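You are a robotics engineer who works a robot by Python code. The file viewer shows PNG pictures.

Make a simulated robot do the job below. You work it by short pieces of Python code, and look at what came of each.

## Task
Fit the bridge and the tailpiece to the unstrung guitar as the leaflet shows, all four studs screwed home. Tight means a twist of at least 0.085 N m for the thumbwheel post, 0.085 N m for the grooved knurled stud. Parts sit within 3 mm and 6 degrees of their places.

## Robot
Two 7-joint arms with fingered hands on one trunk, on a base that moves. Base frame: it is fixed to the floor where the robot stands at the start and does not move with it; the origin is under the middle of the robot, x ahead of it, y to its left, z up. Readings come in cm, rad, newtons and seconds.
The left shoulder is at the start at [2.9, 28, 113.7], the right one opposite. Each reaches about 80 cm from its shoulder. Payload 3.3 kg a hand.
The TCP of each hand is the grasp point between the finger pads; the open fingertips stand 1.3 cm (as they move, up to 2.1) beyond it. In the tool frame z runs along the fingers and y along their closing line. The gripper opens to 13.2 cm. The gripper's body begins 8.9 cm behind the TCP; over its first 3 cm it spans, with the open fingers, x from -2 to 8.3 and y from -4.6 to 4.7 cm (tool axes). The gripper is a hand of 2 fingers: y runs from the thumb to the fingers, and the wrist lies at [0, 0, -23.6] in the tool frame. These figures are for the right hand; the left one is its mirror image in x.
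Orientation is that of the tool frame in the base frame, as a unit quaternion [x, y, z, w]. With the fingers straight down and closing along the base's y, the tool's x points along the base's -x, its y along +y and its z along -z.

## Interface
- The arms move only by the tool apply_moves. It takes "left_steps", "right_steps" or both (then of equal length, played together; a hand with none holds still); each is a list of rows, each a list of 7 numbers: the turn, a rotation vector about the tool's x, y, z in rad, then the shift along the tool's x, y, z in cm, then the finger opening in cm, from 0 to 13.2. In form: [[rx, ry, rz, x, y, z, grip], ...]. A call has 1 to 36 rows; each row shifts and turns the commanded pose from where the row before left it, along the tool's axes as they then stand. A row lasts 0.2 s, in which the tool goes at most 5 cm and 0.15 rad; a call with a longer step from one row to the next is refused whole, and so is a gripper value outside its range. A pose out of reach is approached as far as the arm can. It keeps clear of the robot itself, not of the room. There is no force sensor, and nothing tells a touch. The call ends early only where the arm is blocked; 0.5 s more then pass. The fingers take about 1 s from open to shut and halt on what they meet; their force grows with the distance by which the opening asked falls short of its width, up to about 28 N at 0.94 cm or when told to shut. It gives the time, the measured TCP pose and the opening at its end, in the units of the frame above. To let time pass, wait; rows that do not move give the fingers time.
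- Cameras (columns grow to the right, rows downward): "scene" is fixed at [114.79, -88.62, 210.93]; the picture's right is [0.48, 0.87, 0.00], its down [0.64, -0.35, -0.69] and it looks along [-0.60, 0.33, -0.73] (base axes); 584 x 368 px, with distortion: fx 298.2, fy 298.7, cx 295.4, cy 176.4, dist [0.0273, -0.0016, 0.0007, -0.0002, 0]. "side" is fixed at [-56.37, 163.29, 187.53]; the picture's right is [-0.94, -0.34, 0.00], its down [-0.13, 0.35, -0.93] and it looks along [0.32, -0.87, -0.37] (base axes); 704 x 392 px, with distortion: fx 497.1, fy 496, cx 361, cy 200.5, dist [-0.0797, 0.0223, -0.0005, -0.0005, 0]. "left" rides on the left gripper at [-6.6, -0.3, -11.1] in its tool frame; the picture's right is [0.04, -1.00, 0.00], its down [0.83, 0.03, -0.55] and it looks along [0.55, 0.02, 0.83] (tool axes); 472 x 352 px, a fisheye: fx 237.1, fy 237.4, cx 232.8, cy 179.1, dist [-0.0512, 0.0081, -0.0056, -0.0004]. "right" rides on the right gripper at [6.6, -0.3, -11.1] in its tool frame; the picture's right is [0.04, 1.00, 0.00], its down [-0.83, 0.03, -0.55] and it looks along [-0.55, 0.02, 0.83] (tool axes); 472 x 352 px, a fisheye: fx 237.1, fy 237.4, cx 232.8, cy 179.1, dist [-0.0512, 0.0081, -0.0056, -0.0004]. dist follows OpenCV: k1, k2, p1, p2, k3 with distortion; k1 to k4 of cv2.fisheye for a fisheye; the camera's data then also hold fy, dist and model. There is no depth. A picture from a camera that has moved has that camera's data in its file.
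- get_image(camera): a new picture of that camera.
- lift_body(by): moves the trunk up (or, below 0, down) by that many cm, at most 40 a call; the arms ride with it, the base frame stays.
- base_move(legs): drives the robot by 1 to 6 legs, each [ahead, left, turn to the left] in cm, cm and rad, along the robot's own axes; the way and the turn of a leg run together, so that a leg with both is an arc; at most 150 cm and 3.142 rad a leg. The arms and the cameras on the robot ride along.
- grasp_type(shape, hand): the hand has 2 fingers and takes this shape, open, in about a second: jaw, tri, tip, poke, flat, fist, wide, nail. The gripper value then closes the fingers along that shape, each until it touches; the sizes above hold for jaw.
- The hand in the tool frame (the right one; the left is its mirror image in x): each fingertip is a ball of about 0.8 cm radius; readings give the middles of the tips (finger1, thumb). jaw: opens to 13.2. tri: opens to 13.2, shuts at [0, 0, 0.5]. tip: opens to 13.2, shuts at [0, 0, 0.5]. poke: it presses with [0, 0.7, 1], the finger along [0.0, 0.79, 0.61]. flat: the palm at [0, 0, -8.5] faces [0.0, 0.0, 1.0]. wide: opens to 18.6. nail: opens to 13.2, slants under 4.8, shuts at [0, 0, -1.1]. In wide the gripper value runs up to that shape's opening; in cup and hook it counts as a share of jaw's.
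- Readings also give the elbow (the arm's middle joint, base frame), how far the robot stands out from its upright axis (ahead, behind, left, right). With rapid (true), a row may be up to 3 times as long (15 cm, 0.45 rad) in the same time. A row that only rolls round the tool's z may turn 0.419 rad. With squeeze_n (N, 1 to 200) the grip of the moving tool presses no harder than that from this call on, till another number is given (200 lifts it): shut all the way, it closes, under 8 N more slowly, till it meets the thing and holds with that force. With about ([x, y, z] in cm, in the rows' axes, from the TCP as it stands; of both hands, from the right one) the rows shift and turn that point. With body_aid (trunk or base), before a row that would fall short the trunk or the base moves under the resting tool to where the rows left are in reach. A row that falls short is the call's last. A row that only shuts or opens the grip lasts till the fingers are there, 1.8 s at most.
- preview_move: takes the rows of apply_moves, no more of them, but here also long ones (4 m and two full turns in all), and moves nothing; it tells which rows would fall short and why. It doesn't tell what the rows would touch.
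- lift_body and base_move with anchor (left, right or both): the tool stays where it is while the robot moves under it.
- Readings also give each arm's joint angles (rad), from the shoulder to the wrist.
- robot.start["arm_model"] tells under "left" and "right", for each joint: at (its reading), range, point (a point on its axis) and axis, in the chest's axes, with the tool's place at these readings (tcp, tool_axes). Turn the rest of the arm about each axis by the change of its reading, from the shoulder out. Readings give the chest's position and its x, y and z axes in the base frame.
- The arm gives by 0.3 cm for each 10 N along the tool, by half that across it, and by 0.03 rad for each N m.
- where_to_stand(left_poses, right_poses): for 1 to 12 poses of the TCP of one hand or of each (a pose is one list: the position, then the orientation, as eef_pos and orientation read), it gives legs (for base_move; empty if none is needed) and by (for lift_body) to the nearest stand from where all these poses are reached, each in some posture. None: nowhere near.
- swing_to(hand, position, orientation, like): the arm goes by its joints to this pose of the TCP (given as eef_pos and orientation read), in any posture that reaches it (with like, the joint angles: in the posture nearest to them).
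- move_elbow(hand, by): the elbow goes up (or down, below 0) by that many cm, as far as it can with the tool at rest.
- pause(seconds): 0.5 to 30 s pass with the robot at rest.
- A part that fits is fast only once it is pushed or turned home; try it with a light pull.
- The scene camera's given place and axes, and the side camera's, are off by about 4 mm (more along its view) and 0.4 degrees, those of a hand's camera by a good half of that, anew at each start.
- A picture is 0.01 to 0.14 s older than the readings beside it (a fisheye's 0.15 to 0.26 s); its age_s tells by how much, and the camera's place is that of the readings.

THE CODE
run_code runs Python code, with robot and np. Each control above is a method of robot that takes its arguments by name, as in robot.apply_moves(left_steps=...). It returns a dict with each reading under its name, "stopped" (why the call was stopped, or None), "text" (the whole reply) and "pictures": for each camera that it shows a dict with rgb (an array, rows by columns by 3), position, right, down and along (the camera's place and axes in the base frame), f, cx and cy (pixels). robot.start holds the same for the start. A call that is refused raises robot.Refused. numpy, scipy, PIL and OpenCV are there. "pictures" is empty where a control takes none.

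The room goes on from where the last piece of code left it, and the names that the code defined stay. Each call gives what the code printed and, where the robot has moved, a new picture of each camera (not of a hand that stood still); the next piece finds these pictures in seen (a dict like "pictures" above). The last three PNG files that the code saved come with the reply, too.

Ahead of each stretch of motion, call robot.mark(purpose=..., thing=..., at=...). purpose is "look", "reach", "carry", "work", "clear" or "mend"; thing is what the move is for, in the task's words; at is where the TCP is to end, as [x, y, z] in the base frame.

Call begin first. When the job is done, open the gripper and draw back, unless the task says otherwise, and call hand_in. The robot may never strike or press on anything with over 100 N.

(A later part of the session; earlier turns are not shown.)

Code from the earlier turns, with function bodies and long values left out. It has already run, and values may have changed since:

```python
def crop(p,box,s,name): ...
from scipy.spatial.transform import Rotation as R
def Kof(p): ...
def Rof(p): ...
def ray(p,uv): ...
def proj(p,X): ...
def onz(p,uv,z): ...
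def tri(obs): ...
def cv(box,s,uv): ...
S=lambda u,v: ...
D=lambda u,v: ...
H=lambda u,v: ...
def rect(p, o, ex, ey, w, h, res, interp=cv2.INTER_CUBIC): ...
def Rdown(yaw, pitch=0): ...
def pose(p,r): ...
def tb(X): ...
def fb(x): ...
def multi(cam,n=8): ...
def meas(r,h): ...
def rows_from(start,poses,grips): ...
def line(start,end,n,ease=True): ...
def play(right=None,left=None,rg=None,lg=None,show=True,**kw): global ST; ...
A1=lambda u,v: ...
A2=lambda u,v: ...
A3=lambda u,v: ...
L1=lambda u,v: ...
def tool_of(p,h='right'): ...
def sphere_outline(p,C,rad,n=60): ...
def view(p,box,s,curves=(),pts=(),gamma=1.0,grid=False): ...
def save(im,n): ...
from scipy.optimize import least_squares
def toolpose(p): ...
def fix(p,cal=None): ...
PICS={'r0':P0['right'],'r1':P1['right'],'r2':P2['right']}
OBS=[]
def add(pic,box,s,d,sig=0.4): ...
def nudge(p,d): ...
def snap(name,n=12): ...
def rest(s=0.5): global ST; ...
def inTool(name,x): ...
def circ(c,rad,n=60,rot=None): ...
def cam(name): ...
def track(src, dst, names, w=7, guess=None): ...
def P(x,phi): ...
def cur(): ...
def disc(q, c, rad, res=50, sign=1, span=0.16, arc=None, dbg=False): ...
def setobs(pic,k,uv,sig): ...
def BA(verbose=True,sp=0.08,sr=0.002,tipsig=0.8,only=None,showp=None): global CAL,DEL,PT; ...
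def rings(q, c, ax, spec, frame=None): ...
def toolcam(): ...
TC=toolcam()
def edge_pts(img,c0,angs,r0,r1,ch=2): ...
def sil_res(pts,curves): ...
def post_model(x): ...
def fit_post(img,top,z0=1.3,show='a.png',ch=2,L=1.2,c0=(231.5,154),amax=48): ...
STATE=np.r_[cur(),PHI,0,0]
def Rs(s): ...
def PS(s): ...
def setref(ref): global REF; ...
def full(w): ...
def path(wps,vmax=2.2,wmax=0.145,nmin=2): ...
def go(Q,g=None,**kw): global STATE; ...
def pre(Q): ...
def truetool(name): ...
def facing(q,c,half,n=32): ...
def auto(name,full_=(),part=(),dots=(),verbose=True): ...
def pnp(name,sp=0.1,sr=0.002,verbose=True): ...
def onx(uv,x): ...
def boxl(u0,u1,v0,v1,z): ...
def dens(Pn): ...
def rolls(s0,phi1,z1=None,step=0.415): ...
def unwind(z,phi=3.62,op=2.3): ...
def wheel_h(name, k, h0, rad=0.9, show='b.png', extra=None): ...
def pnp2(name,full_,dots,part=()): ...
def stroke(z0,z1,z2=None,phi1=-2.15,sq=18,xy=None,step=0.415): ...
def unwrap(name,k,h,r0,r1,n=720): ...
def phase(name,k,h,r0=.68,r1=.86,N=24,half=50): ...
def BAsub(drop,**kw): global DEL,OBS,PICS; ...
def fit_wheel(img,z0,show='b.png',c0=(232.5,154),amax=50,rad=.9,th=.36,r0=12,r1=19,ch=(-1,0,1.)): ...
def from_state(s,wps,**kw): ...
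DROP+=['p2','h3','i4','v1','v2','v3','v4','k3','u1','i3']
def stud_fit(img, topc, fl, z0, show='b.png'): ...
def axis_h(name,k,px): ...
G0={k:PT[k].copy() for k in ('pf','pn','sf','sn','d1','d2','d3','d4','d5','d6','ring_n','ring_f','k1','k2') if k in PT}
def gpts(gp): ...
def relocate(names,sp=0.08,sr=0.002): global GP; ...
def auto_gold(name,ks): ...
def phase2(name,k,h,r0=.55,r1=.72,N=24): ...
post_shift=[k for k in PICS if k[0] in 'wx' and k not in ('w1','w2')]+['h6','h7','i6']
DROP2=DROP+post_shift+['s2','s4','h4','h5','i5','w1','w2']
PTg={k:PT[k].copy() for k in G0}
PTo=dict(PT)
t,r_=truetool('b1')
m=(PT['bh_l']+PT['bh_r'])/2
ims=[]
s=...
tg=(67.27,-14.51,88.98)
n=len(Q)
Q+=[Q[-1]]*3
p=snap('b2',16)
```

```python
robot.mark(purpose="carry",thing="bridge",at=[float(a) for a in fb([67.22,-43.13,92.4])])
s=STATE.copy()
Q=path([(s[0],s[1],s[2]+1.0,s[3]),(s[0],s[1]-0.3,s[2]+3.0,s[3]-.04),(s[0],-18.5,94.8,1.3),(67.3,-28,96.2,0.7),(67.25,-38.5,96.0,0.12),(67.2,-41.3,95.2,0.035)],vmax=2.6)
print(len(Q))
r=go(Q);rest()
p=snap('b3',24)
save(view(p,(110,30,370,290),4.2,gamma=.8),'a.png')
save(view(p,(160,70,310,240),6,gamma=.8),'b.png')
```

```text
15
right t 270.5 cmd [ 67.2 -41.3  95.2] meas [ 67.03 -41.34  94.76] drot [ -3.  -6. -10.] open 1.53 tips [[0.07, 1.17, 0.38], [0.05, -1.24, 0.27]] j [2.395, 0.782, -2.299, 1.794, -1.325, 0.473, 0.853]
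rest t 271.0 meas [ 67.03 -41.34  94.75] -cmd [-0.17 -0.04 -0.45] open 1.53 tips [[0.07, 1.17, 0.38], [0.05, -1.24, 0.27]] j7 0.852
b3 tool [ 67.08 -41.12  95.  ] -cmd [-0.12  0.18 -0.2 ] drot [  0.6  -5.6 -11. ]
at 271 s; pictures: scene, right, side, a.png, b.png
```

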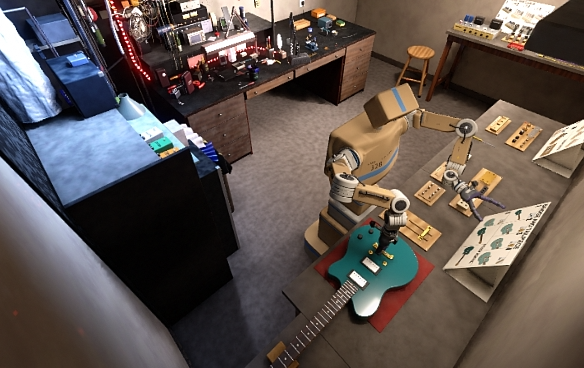

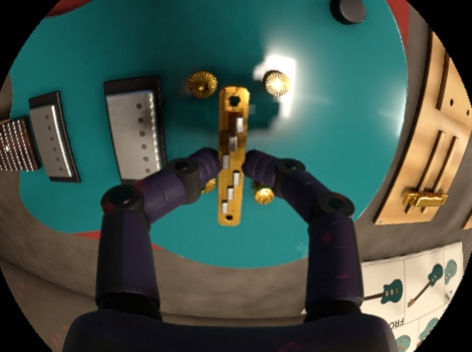

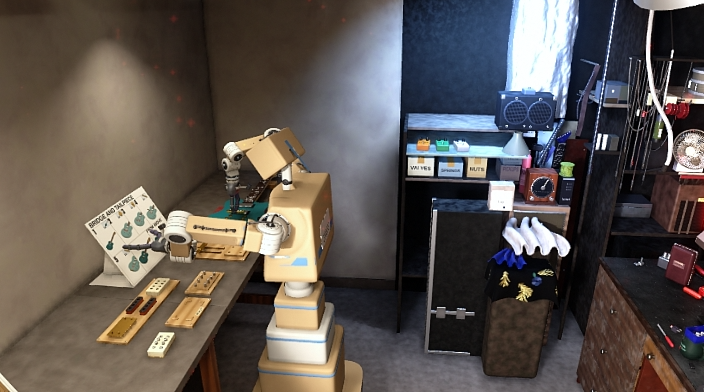

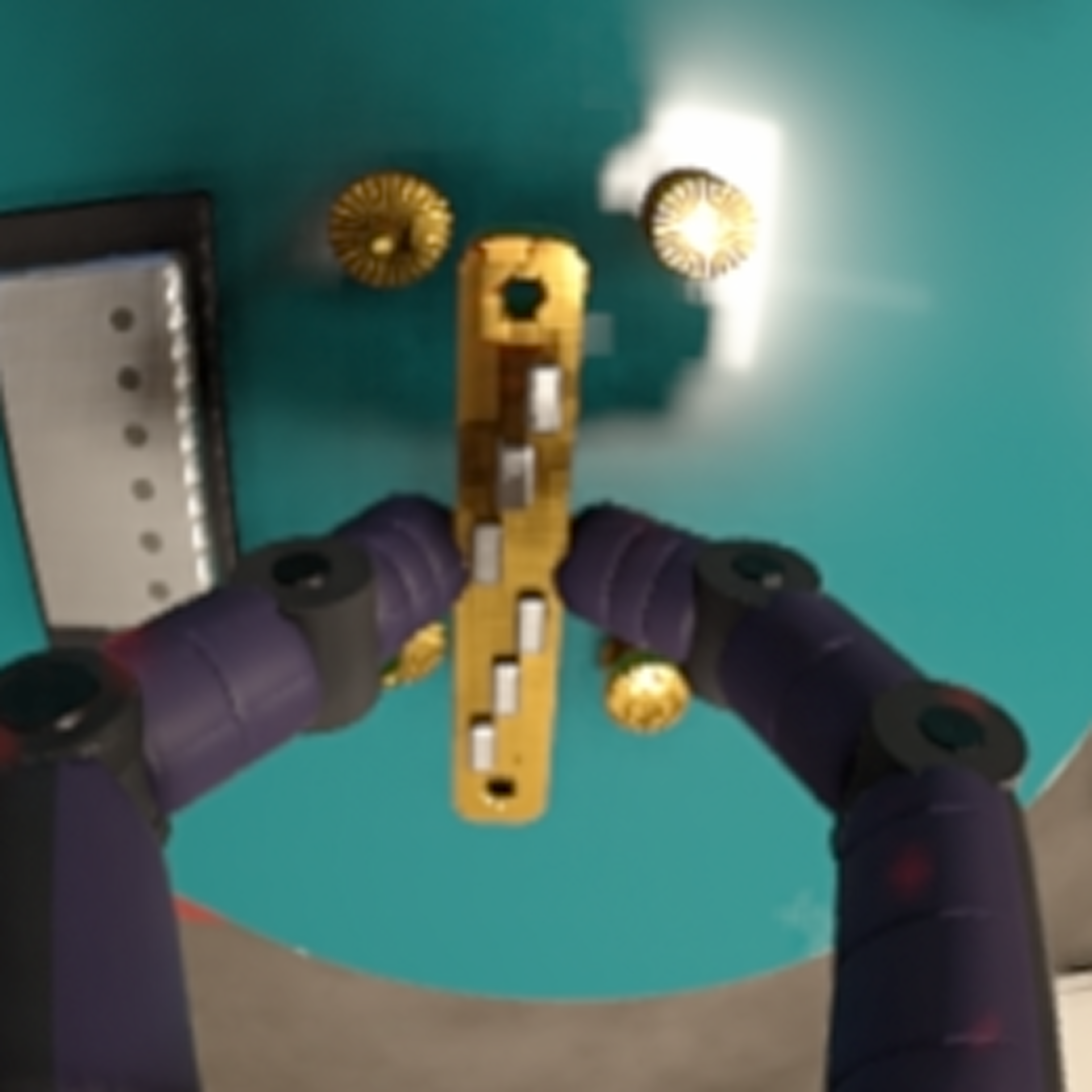

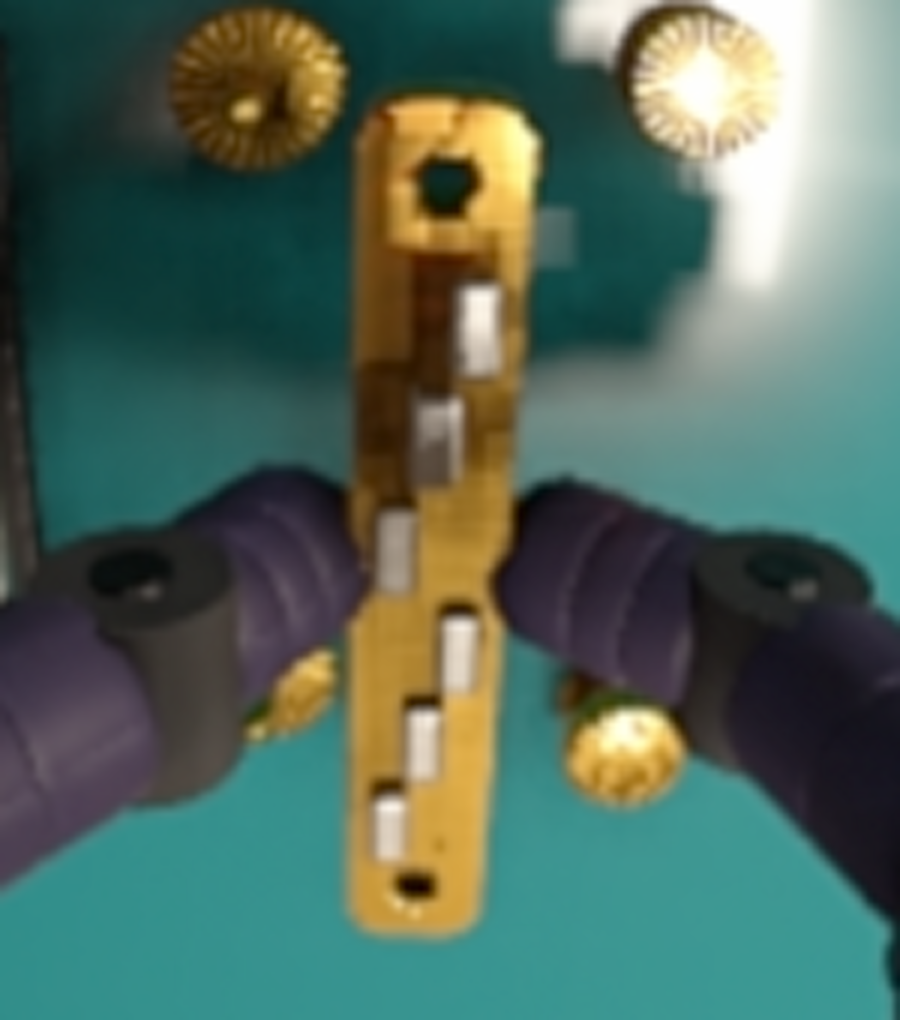

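```python
# bridge model in its own frame, axes as the tool's at the pick: x toward the camera end, z down, origin mid of the top face
BM={'bh_r':[3.7,0,0],'bh_l':[-3.7,0,0]}
for i,(x,y) in enumerate([(2.6,.3),(1.56,0),(.52,-.3),(-.52,.3),(-1.56,0),(-2.6,-.3)]): BM['sd%d'%(i+1)]=[x,y,-0.3]
def fit_part(model,obs,prior_r=(0.04,0.1,0.1),prior_t=(1,1,1),t0=(0,0,0),sig=0.25):
    X=np.array([model[k] for k in obs]);uv=np.array(list(obs.values()))
    f=lambda x:np.r_[((proj(TC,R.from_rotvec(x[3:]).apply(X)+x[:3])-uv)/sig).ravel(),x[3:]/prior_r,(x[:3]-t0)/prior_t]
    s=least_squares(f,np.r_[t0,0,0,0].astype(float),x_scale='jac');sd=np.sqrt(np.diag(np.linalg.inv(s.jac.T@s.jac)))
    print('part t',s.x[:3],'rot deg',np.degrees(s.x[3:]),'sd',sd[:3],np.degrees(sd[3:]),'cost',round(s.cost,1))
    return s.x[:3],R.from_rotvec(s.x[3:])
TC=toolcam()
bb=(160,70)
o2={k:cv(bb,6,v) for k,v in {'bh_r':(446,188),'bh_l':(414,889),'sd1':(478,329),'sd2':(435,443),'sd3':(395,551),'sd4':(459,654),'sd5':(423,745),'sd6':(388,828)}.items()}
o3={k:cv(bb,6,v) for k,v in {'bh_r':(448,187),'bh_l':(413,890),'sd1':(480,330),'sd2':(437,443),'sd3':(397,551),'sd4':(459,653),'sd5':(424,745),'sd6':(389,829)}.items()}
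fit_part(BM,o2);tB,rB=fit_part(BM,o3)
auto('b3',[],[],['d2','d3','d4','d5','d6']);auto_gold('b3',['wn','hf'])
add('b3',(110,30),4.2,{'hn':(704,226),'ring_n':(209,191)},0.4)
relocate(['w3','w4','h6','b3']);pnp('b3')
t,r_=truetool('b3')
for k,hk in (('pn','bh_r'),('pf','bh_l')):
    print(k,'hole bottom',tb(t+r_.apply(tB+rB.apply(np.array(BM[hk])+[0,0,1]))),'pin top',PT[k]+[0,0,1.67])
```

```text
part t [-0.09 -0.06 -0.  ] rot deg [ 0.56 -0.29  0.01] sd [0.03 0.01 0.06] [1.36 0.52 0.12] cost 0.9
part t [-0.09 -0.06  0.  ] rot deg [ 1.5  -0.48  0.18] sd [0.03 0.01 0.06] [1.36 0.52 0.12] cost 2.4
d2 [-0.12  0.01  0.  ] 0.202 0.01
d3 [-0.13  0.02  0.  ] 0.206 0.007
d4 [-0.12  0.03  0.  ] 0.196 0.011
d5 [-0.12  0.03  0.  ] 0.2 0.007
d6 [-0.11  0.02  0.  ] 0.199 0.008
wn [-0.13 -0.01  0.  ] 0.884 0.015
hf [-0.08  0.02  0.  ] 0.717 0.01
guitar shift [-0.74  0.09] turn deg 1.85 cost 33.9 {'pf': [70.88, -43.03, 90.91], 'pn': [63.51, -43.23, 90.92], 'sf': [71.14, -38.54, 90.93], 'sn': [62.97, -38.77, 90.93]}
b3 9 pts cost 7.3 ref true [ 67.16 -41.13  95.02] true-cmd [-0.04  0.17 -0.18] drot [ -0.4  -4.8 -11.5]
pn hole bottom [ 63.57 -41.29  93.97] pin top [ 63.51 -43.23  92.59]
pf hole bottom [ 70.97 -41.13  94.07] pin top [ 70.88 -43.03  92.58]
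at 271 s; pictures: none, as the robot has not moved
```

```python
s=STATE.copy()
Q=path([(s[0]-0.05,s[1]-1.4,s[2]-0.35,s[3]+.004),(s[0]-0.075,s[1]-1.92,s[2]-1.05,s[3]+0.006)],vmax=0.7)
r=go(Q);rest()
p=snap('b4',24)
save(view(p,(160,70,310,240),6,gamma=.8),'b.png')
auto('b4',[],[],['d2','d3','d4','d5','d6'],verbose=False);auto_gold('b4',['hn','hf'])
def report(nm):
    pnp(nm);t,r_=truetool(nm)
    for k,hk in (('pn','bh_r'),('pf','bh_l')):
        hb=tb(t+r_.apply(tB+rB.apply(np.array(BM[hk])+[0,0,1])))
        print(k,'hole bottom',hb,'pin top - hole',PT[k]+[0,0,1.67]-hb)
report('b4')
save(view(p,(110,30,370,290),4.2,gamma=.8),'a.png')
```

```text
right t 272.6 cmd [ 67.13 -43.22  94.15] meas [ 67.02 -43.12  93.85] drot [ 2. -0. -6.] open 1.53 tips [[0.07, 1.17, 0.38], [0.05, -1.24, 0.27]] j [2.403, 0.813, -2.365, 1.778, -1.295, 0.461, 0.791]
rest t 273.1 meas [ 67.03 -43.1   93.86] -cmd [-0.1   0.12 -0.29] open 1.53 tips [[0.07, 1.17, 0.38], [0.05, -1.24, 0.27]] j7 0.791
b4 tool [ 66.99 -43.12  93.86] -cmd [-0.14  0.1  -0.29] drot [  0.6  -2.2 -10.2]
hn [-0.05 -0.12  0.  ] 0.747 0.008
hf [ 0.06 -0.19  0.  ] 0.614 0.052
b4 5 pts cost 2.5 ref true [ 67.02 -43.02  93.93] true-cmd [-0.1   0.2  -0.22] drot [  0.6  -2.3 -10. ]
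pn hole bottom [ 63.43 -43.21  92.89] pin top - hole [ 0.07 -0.02 -0.29]
pf hole bottom [ 70.83 -43.    92.96] pin top - hole [ 0.06 -0.03 -0.38]
at 273 s; pictures: scene, right, side, b.png, a.png
```

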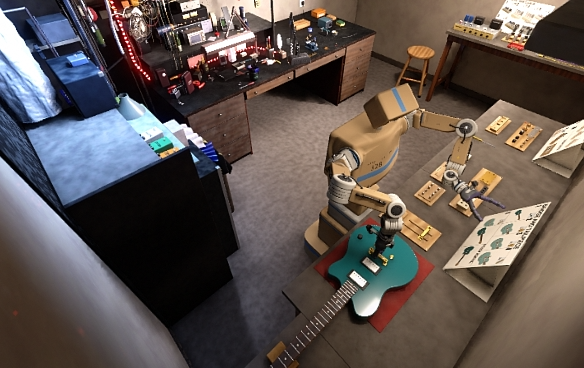

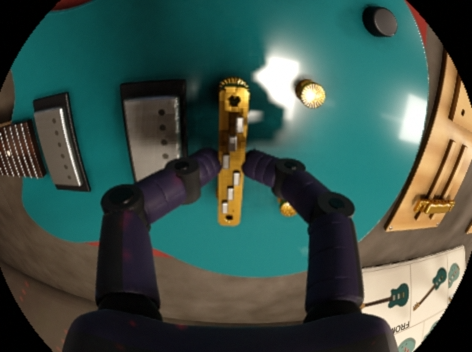

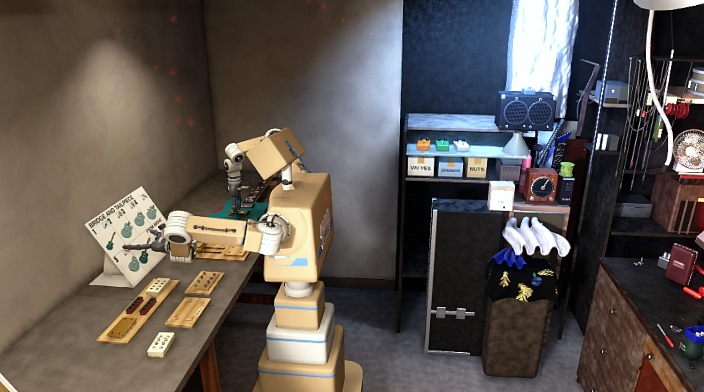

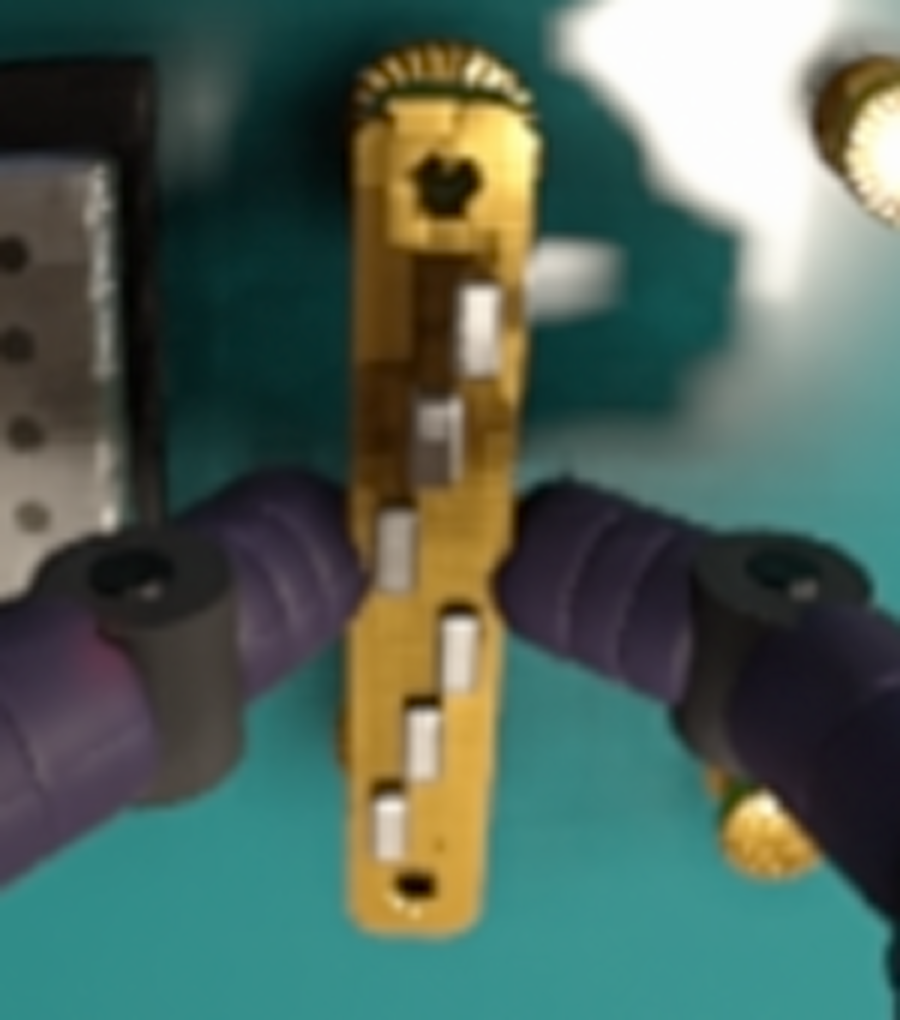

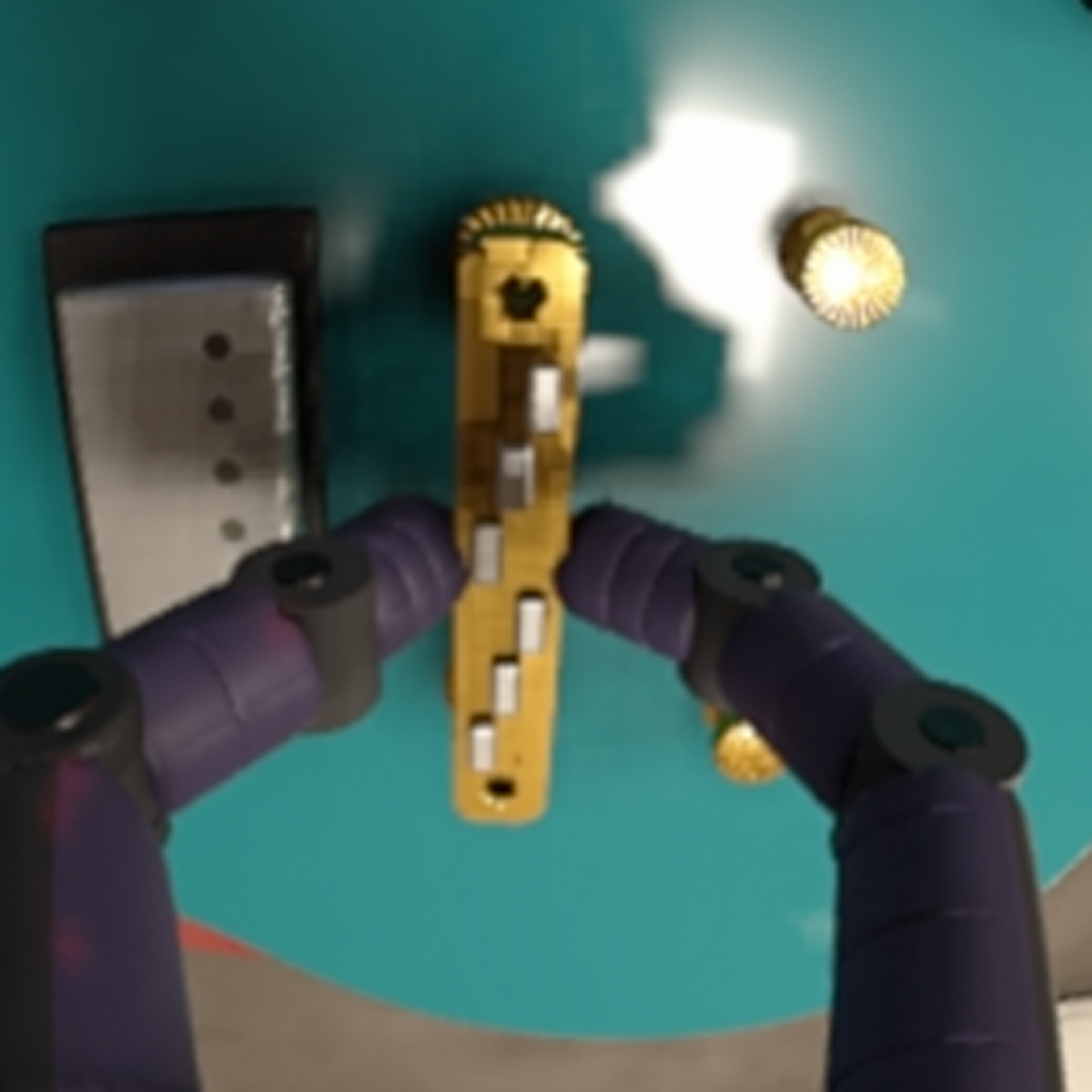

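```python
print(BM, tB, rB.as_rotvec())
print([ (k,np.round(uv,1),s) for p,k,uv,s in OBS if p=='b4'])
report('b4')
p=PICS['b4']
save(view(p,(0,0,472,352),2),'a.png')
save(view(p,(120,110,350,260),5),'b.png')
```

```text
{'bh_r': [3.7, 0, 0], 'bh_l': [-3.7, 0, 0], 'sd1': [2.6, 0.3, -0.3], 'sd2': [1.56, 0, -0.3], 'sd3': [0.52, -0.3, -0.3], 'sd4': [-0.52, 0.3, -0.3], 'sd5': [-1.56, 0, -0.3], 'sd6': [-2.6, -0.3, -0.3]} [-0.09 -0.06  0.  ] [ 0.03 -0.01  0.  ]
[('d3', array([164.9, 155.9]), 0.2), ('d4', array([163.6, 142.1]), 0.2), ('d5', array([162.4, 127.1]), 0.2), ('d6', array([161.1, 112. ]), 0.2), ('hn', array([312.7,  95.3]), 0.35)]
b4 5 pts cost 2.5 ref true [ 67.02 -43.02  93.93] true-cmd [-0.1   0.2  -0.22] drot [  0.6  -2.3 -10. ]
pn hole bottom [ 63.43 -43.21  92.89] pin top - hole [ 0.07 -0.02 -0.29]
pf hole bottom [ 70.83 -43.    92.96] pin top - hole [ 0.06 -0.03 -0.38]
at 273 s; pictures: a.png, b.png
```

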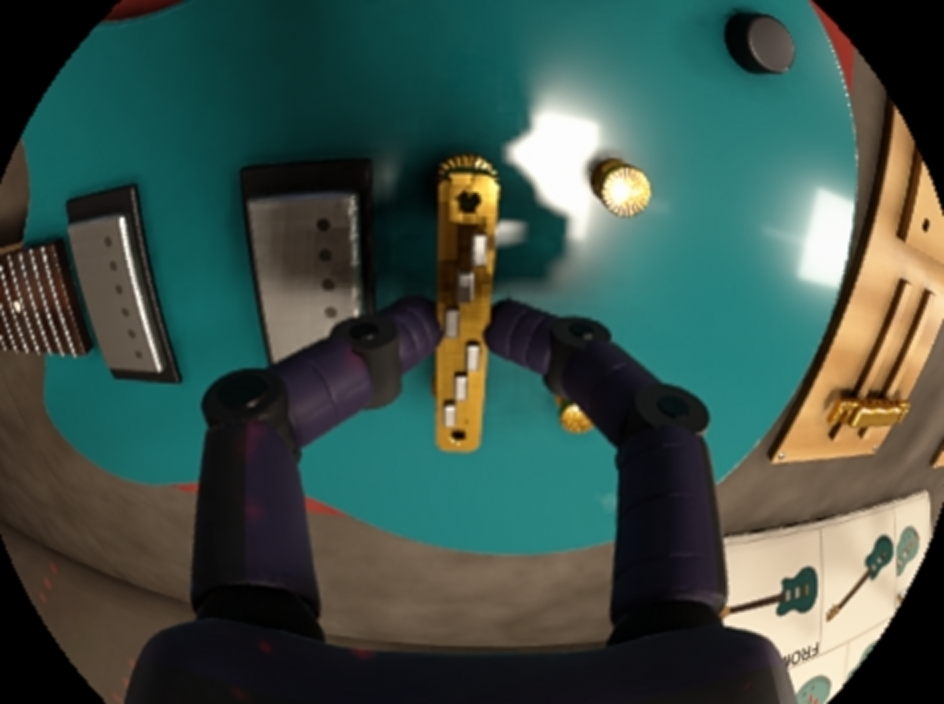

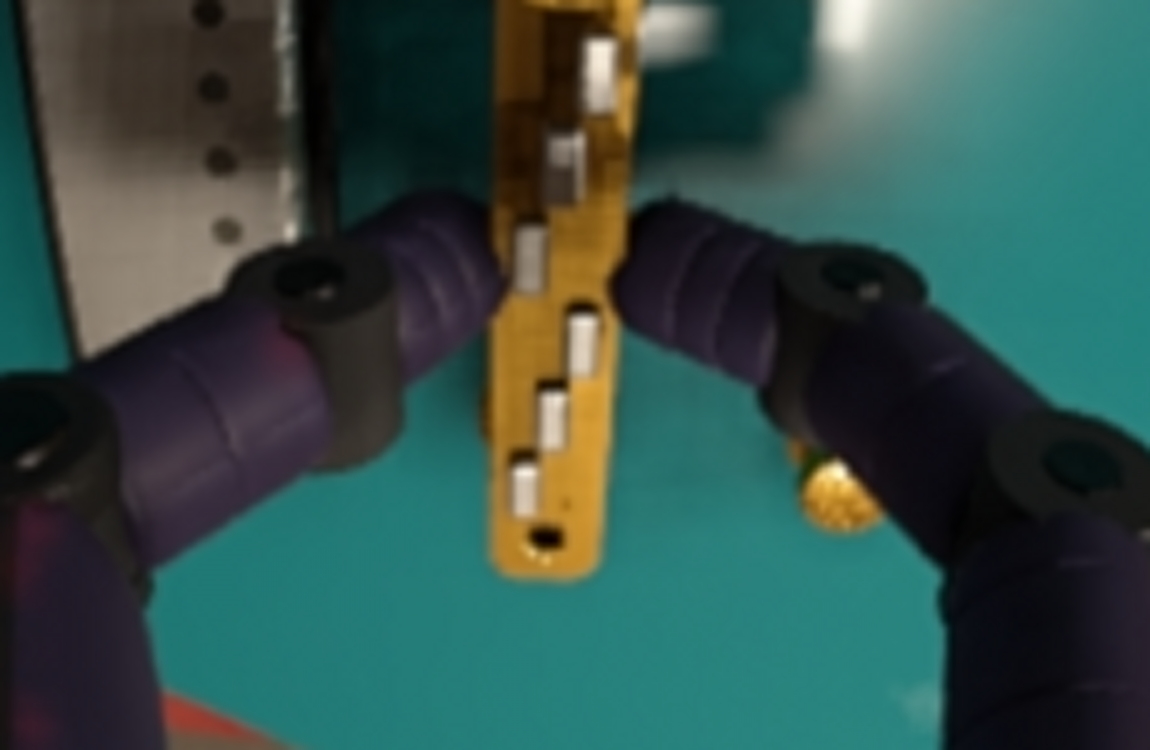

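```python
robot.mark(purpose='work',thing='bridge',at=fb([67.19,-43.25,92.5]).tolist())
Q=[(67.19,-43.25,94.05,0.041,0,0),(67.19,-43.25,93.85,0.041,0,0),(67.19,-43.25,93.6,0.041,0,0),(67.19,-43.25,93.35,0.041,0,0),(67.19,-43.25,93.15,0.041,0,0)]
go(Q,g=0);rest();p=snap('b5')
save(np.hstack([view(PICS['b4'],(170,50,330,250),4),view(p,(170,50,330,250),4)]),'a.png')
```

```text
right t 274.4 cmd [ 67.19 -43.25  93.15] meas [ 67.03 -43.13  92.9 ] drot [-0. -2. -6.] open 1.53 tips [[0.07, 1.17, 0.38], [-0.03, -1.43, 0.35]] j [2.379, 0.817, -2.365, 1.782, -1.278, 0.438, 0.796]
rest t 274.9 meas [ 67.03 -43.14  92.92] -cmd [-0.16  0.11 -0.23] open 1.53 tips [[0.07, 1.17, 0.38], [-0.03, -1.43, 0.35]] j7 0.796
b5 tool [ 67.07 -43.07  92.95] -cmd [-0.12  0.18 -0.2 ] drot [ 0.4 -3.1 -8.8]
at 275 s; pictures: scene, right, side, a.png
```

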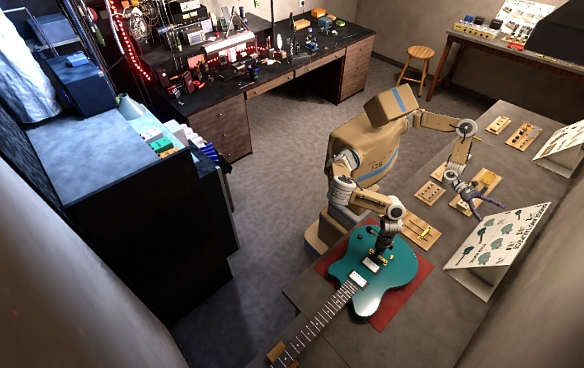

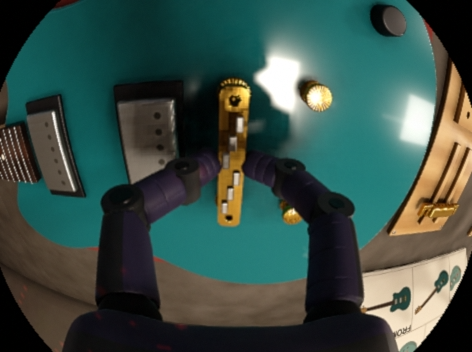

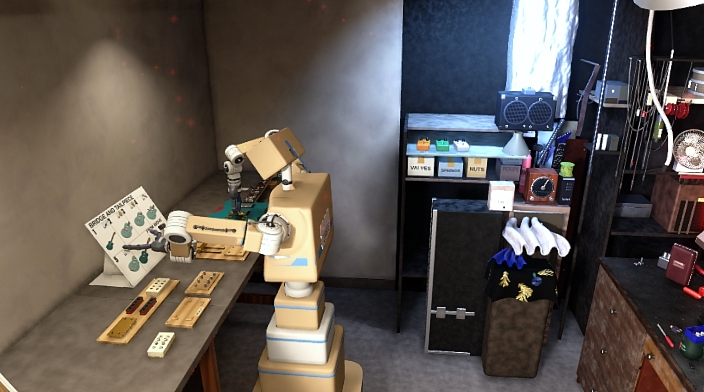

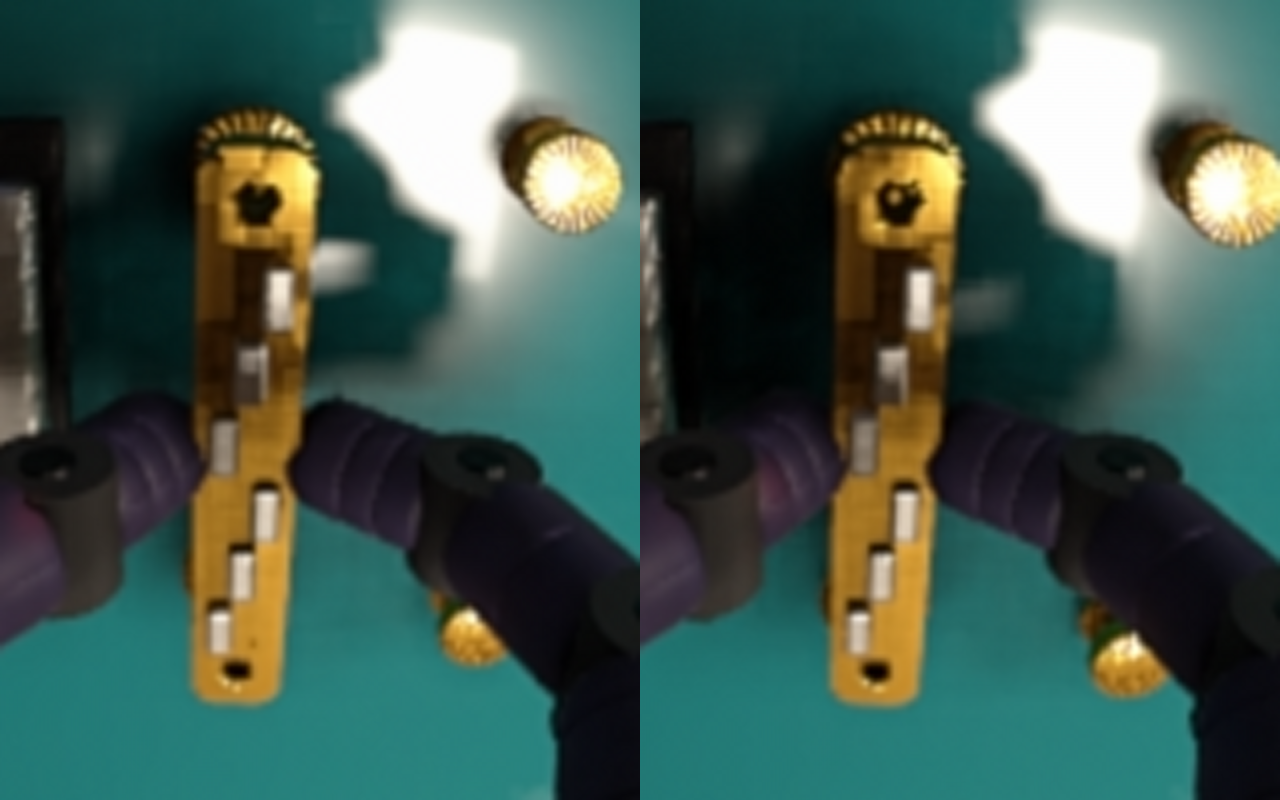

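```python
Q=[(67.19,-43.25,z,0.041,0,0) for z in (92.95,92.75,92.55,92.4,92.28,92.28)]
go(Q,g=0);rest();p=snap('b6')
save(np.hstack([view(PICS['b5'],(170,50,330,250),4),view(p,(170,50,330,250),4)]),'a.png')
auto('b6',dots=['d3','d4','d5','d6']);auto_gold('b6',['hn']);report('b6')
```

```text
right t 276.2 cmd [ 67.19 -43.25  92.28] meas [ 67.08 -43.17  92.18] drot [-0. -2. -6.] open 1.55 tips [[-0.03, 1.1, 0.3], [-0.03, -1.43, 0.35]] j [2.361, 0.822, -2.363, 1.785, -1.267, 0.422, 0.801]
rest t 276.7 meas [ 67.09 -43.17  92.19] -cmd [-0.1   0.08 -0.09] open 1.55 tips [[-0.03, 1.1, 0.3], [-0.03, -1.43, 0.35]] j7 0.801
b6 tool [ 67.05 -43.06  92.29] -cmd [-0.14  0.19  0.01] drot [ 1.2 -3.9 -8.1]
d3 [0.02 0.1  0.  ] 0.334 0.07
d4 [-0.11 -0.01  0.  ] 0.2 0.012
d5 [-0.1  -0.01  0.  ] 0.201 0.005
d6 [-0.08  0.01  0.  ] 0.2 0.006
hn [-0.1  -0.04  0.  ] 0.745 0.01
b6 4 pts cost 2.1 ref true [ 67.13 -43.04  92.34] true-cmd [-0.06  0.21  0.06] drot [ 1.3 -3.7 -8.6]
pn hole bottom [ 63.54 -43.23  91.29] pin top - hole [-0.04  0.    1.3 ]
pf hole bottom [ 70.94 -43.02  91.38] pin top - hole [-0.05 -0.01  1.2 ]
at 277 s; pictures: scene, right, side, a.png
```

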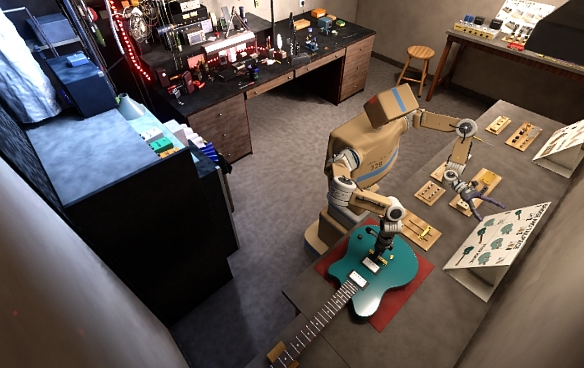

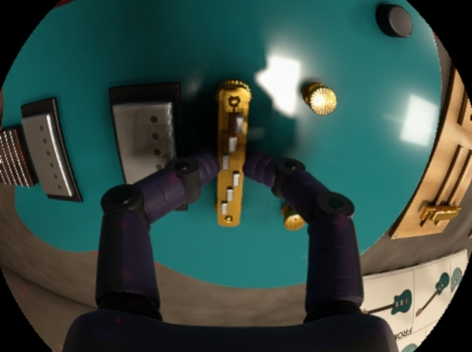

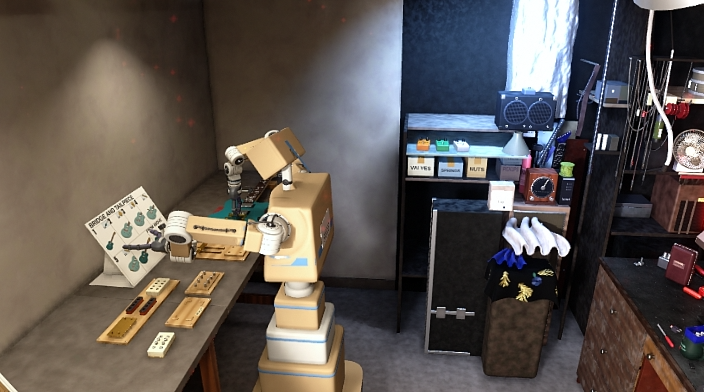

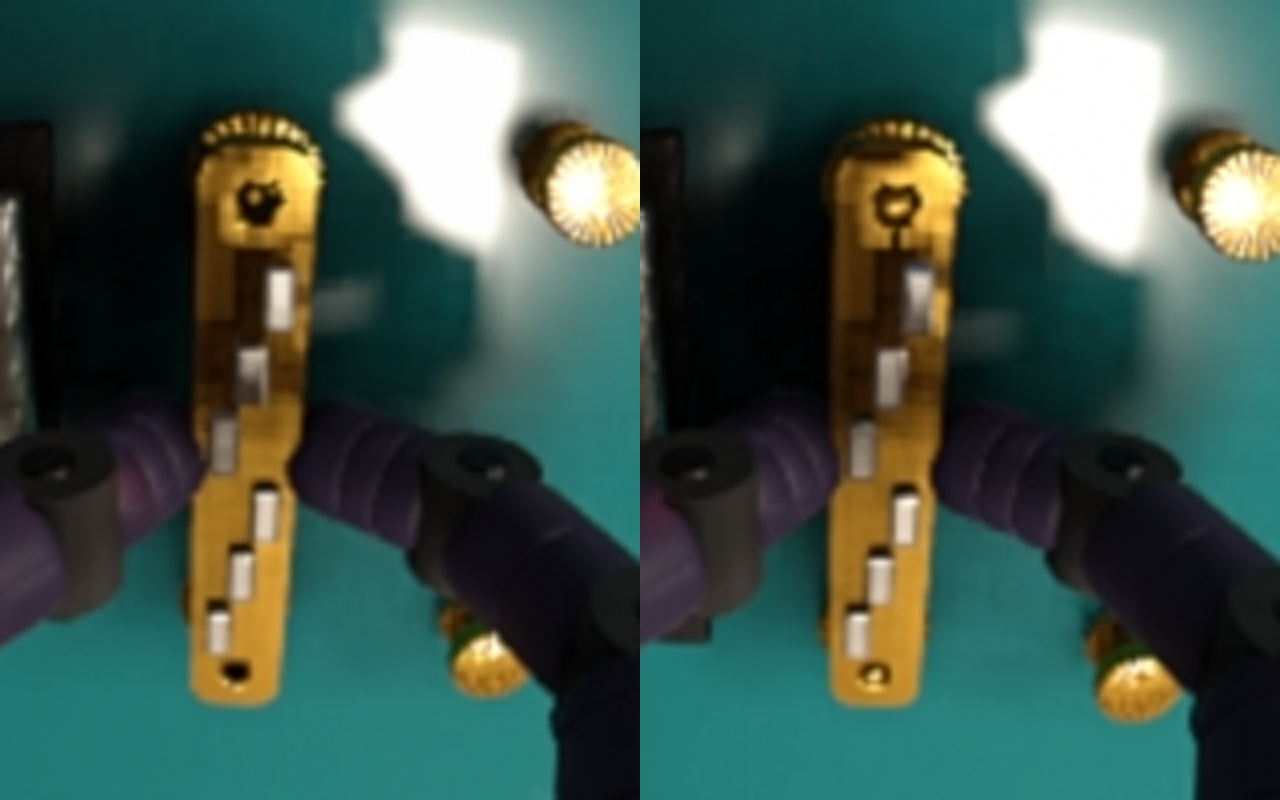

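```python
Q=[(67.19,-43.25,z,0.041,0,0) for z in (92.14,92.02,92.02)]
go(Q,g=0);rest();p=snap('b7')
save(np.hstack([view(PICS['b6'],(170,50,330,250),4),view(p,(170,50,330,250),4)]),'a.png')
auto('b7',dots=['d3','d4','d5','d6']);auto_gold('b7',['hn']);report('b7')
ims=[]
for nm in ('b1','b2'):
    q=cam(nm)
    o=fb([78.2,-8.3,88.3]);ex=fb([0,-1,0])-fb([0,0,0]);ey=fb([-1,0,0])-fb([0,0,0])
    ims.append(rect(q,o,ex,ey,12,8,50))
save(np.vstack(ims),'b.png')
```

```text
right t 277.4 cmd [ 67.19 -43.25  92.02] meas [ 67.09 -43.15  92.17] drot [-0. -4. -8.] open 1.54 tips [[-0.03, 1.1, 0.3], [-0.03, -1.43, 0.35]] j [2.358, 0.824, -2.363, 1.785, -1.265, 0.417, 0.801]
rest t 277.9 meas [ 67.09 -43.15  92.17] -cmd [-0.1   0.1   0.15] open 1.54 tips [[-0.03, 1.1, 0.3], [-0.03, -1.43, 0.35]] j7 0.801
b7 tool [ 67.08 -43.08  92.22] -cmd [-0.11  0.17  0.2 ] drot [ 0.4 -6.  -7.4]
d3 [ 0.03 -0.    0.  ] 0.248 0.053
d4 [-0.06 -0.04  0.  ] 0.201 0.009
d5 [-0.06 -0.04  0.  ] 0.199 0.013
d6 [-0.05 -0.04  0.  ] 0.201 0.009
hn [-0.07 -0.05  0.  ] 0.75 0.008
b7 4 pts cost 0.7 ref true [ 67.13 -43.03  92.23] true-cmd [-0.06  0.22  0.21] drot [ 0.6 -6.  -8.3]
pn hole bottom [ 63.55 -43.22  91.17] pin top - hole [-0.04 -0.    1.42]
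pf hole bottom [ 70.94 -43.01  91.28] pin top - hole [-0.06 -0.02  1.3 ]
at 278 s; pictures: scene, side, a.png, b.png
```

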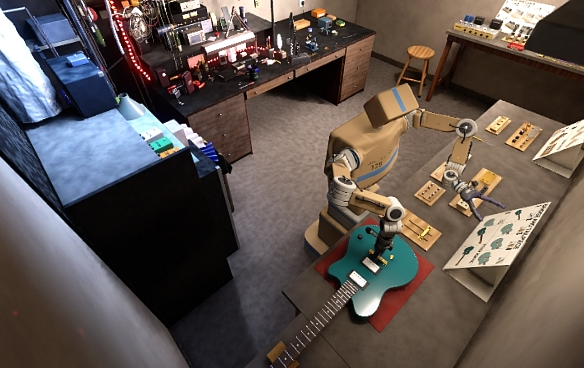

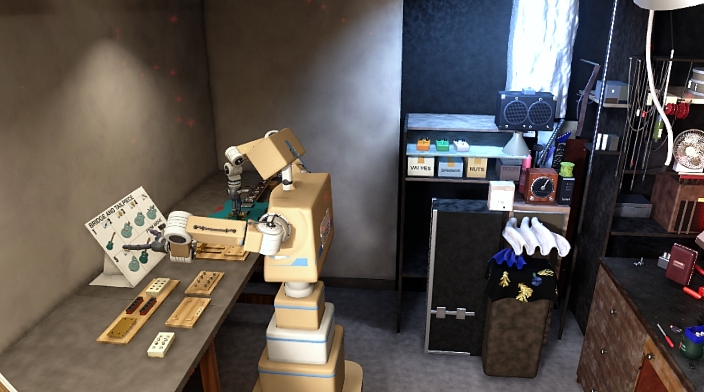

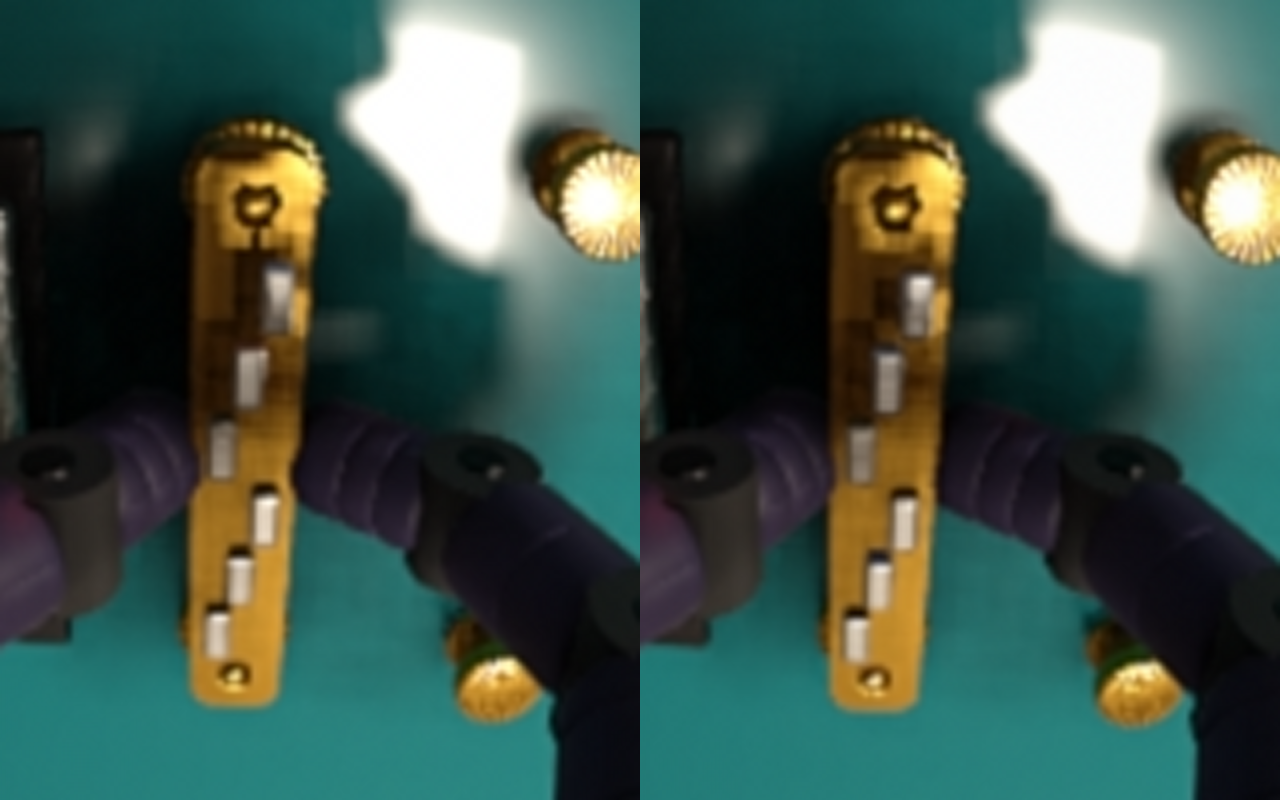

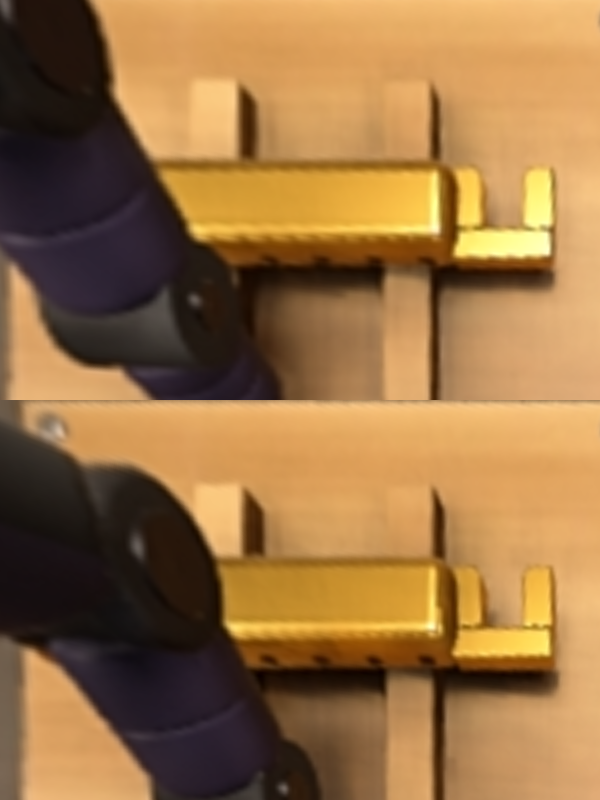

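```python
robot.mark(purpose='clear',thing='bridge',at=fb([67.2,-43.2,95.5]).tolist())
Q=[(67.19,-43.25,92.35,0.041,0,0),(67.19,-43.25,92.6,0.041,0,0),(67.19,-43.25,92.75,0.041,0,0)]
s=np.array(Q[-1])
Q2=from_state(s,[(67.2,-43.2,95.5,0.06,0,0),(69.0,-35,98.5,0.5,0,0),(72.8,-19,97.0,1.35,0,0),(73.8,-14.4,93.5,np.pi/2,0,0)],vmax=3.0)
print(len(Q2));print(np.round(Q2,2))
print(pre(Q+Q2))
```

```text
14
[[ 67.19 -43.23  94.44   0.05   0.     0.  ]
 [ 67.28 -42.84  96.19   0.09   0.     0.  ]
 [ 67.77 -40.58  97.43   0.21   0.     0.  ]
 [ 68.35 -37.93  98.16   0.35   0.     0.  ]
 [ 68.95 -35.24  98.5    0.49   0.     0.  ]
 [ 69.55 -32.62  98.47   0.63   0.     0.  ]
 [ 70.17 -30.01  98.36   0.77   0.     0.  ]
 [ 70.81 -27.4   98.17   0.91   0.     0.  ]
 [ 71.44 -24.77  97.91   1.05   0.     0.  ]
 [ 72.08 -22.12  97.55   1.19   0.     0.  ]
 [ 72.69 -19.47  97.09   1.33   0.     0.  ]
 [ 73.2  -17.18  96.09   1.44   0.     0.  ]
 [ 73.55 -15.59  94.67   1.52   0.     0.  ]
 [ 73.8  -14.4   93.5    1.57   0.     0.  ]]
17 every row is in reach
right fingertips at the last pose, as now bent (base frame): [[74.1, 3.4, 93.0], [76.5, 3.9, 93.0]]
None
at 278 s; pictures: scene, side
```

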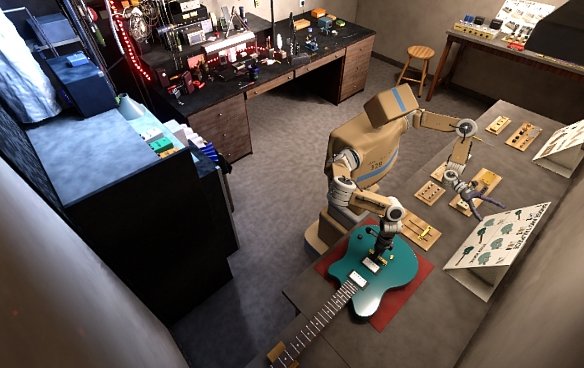

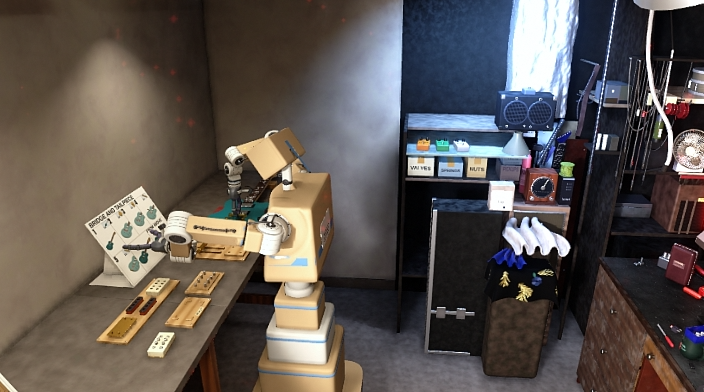

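```python
Q=[(67.19,-43.25,92.35,0.041,0,0),(67.19,-43.25,92.6,0.041,0,0),(67.19,-43.25,92.6,0.041,0,0)]
Q2=from_state(np.array(Q[-1]),[(67.2,-43.2,95.5,0.06,0,0),(69.0,-35,98.5,0.5,0,0),(72.8,-19,97.0,1.35,0,0),(73.8,-14.4,92.6,np.pi/2,0,0)],vmax=3.0)
r=go(Q+Q2[:2],g=[0,0,2.8,2.8,2.9])
print(r['right_opening'])
robot.mark(purpose='reach',thing='tailpiece',at=fb([73.9,-14.3,88.8]).tolist())
go(Q2[2:],g=np.linspace(3.0,3.6,len(Q2)-2));rest();p=snap('t1')
save(view(p,(0,0,472,352),2),'a.png')
save(view(p,(150,60,320,250),5),'b.png')
```

```text
right t 279.9 cmd [ 67.27 -42.89  96.15] meas [ 67.08 -42.79  95.91] drot [ 4. -4. -7.] open 2.95 tips [[-0.01, 2.16, 0.59], [-0.03, -2.3, 0.62]] j [2.435, 0.792, -2.34, 1.751, -1.342, 0.506, 0.728]
2.95
right t 283.4 cmd [ 73.8 -14.4  92.6] meas [ 73.9  -14.19  92.35] drot [ 1. -4. -9.] open 3.53 tips [[0.06, 2.61, 0.51], [0.01, -2.57, 0.58]] j [2.189, -0.056, -2.281, 1.309, -0.979, 0.728, -0.178]
rest t 283.9 meas [ 73.91 -14.2   92.37] -cmd [ 0.11  0.2  -0.23] open 3.53 tips [[0.06, 2.61, 0.51], [0.01, -2.57, 0.58]] j7 -0.178
t1 tool [ 73.96 -14.32  92.57] -cmd [ 0.16  0.08 -0.03] drot [  1.8  -2.5 -12.1]
at 284 s; pictures: scene, right, left, side, a.png, b.png
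```

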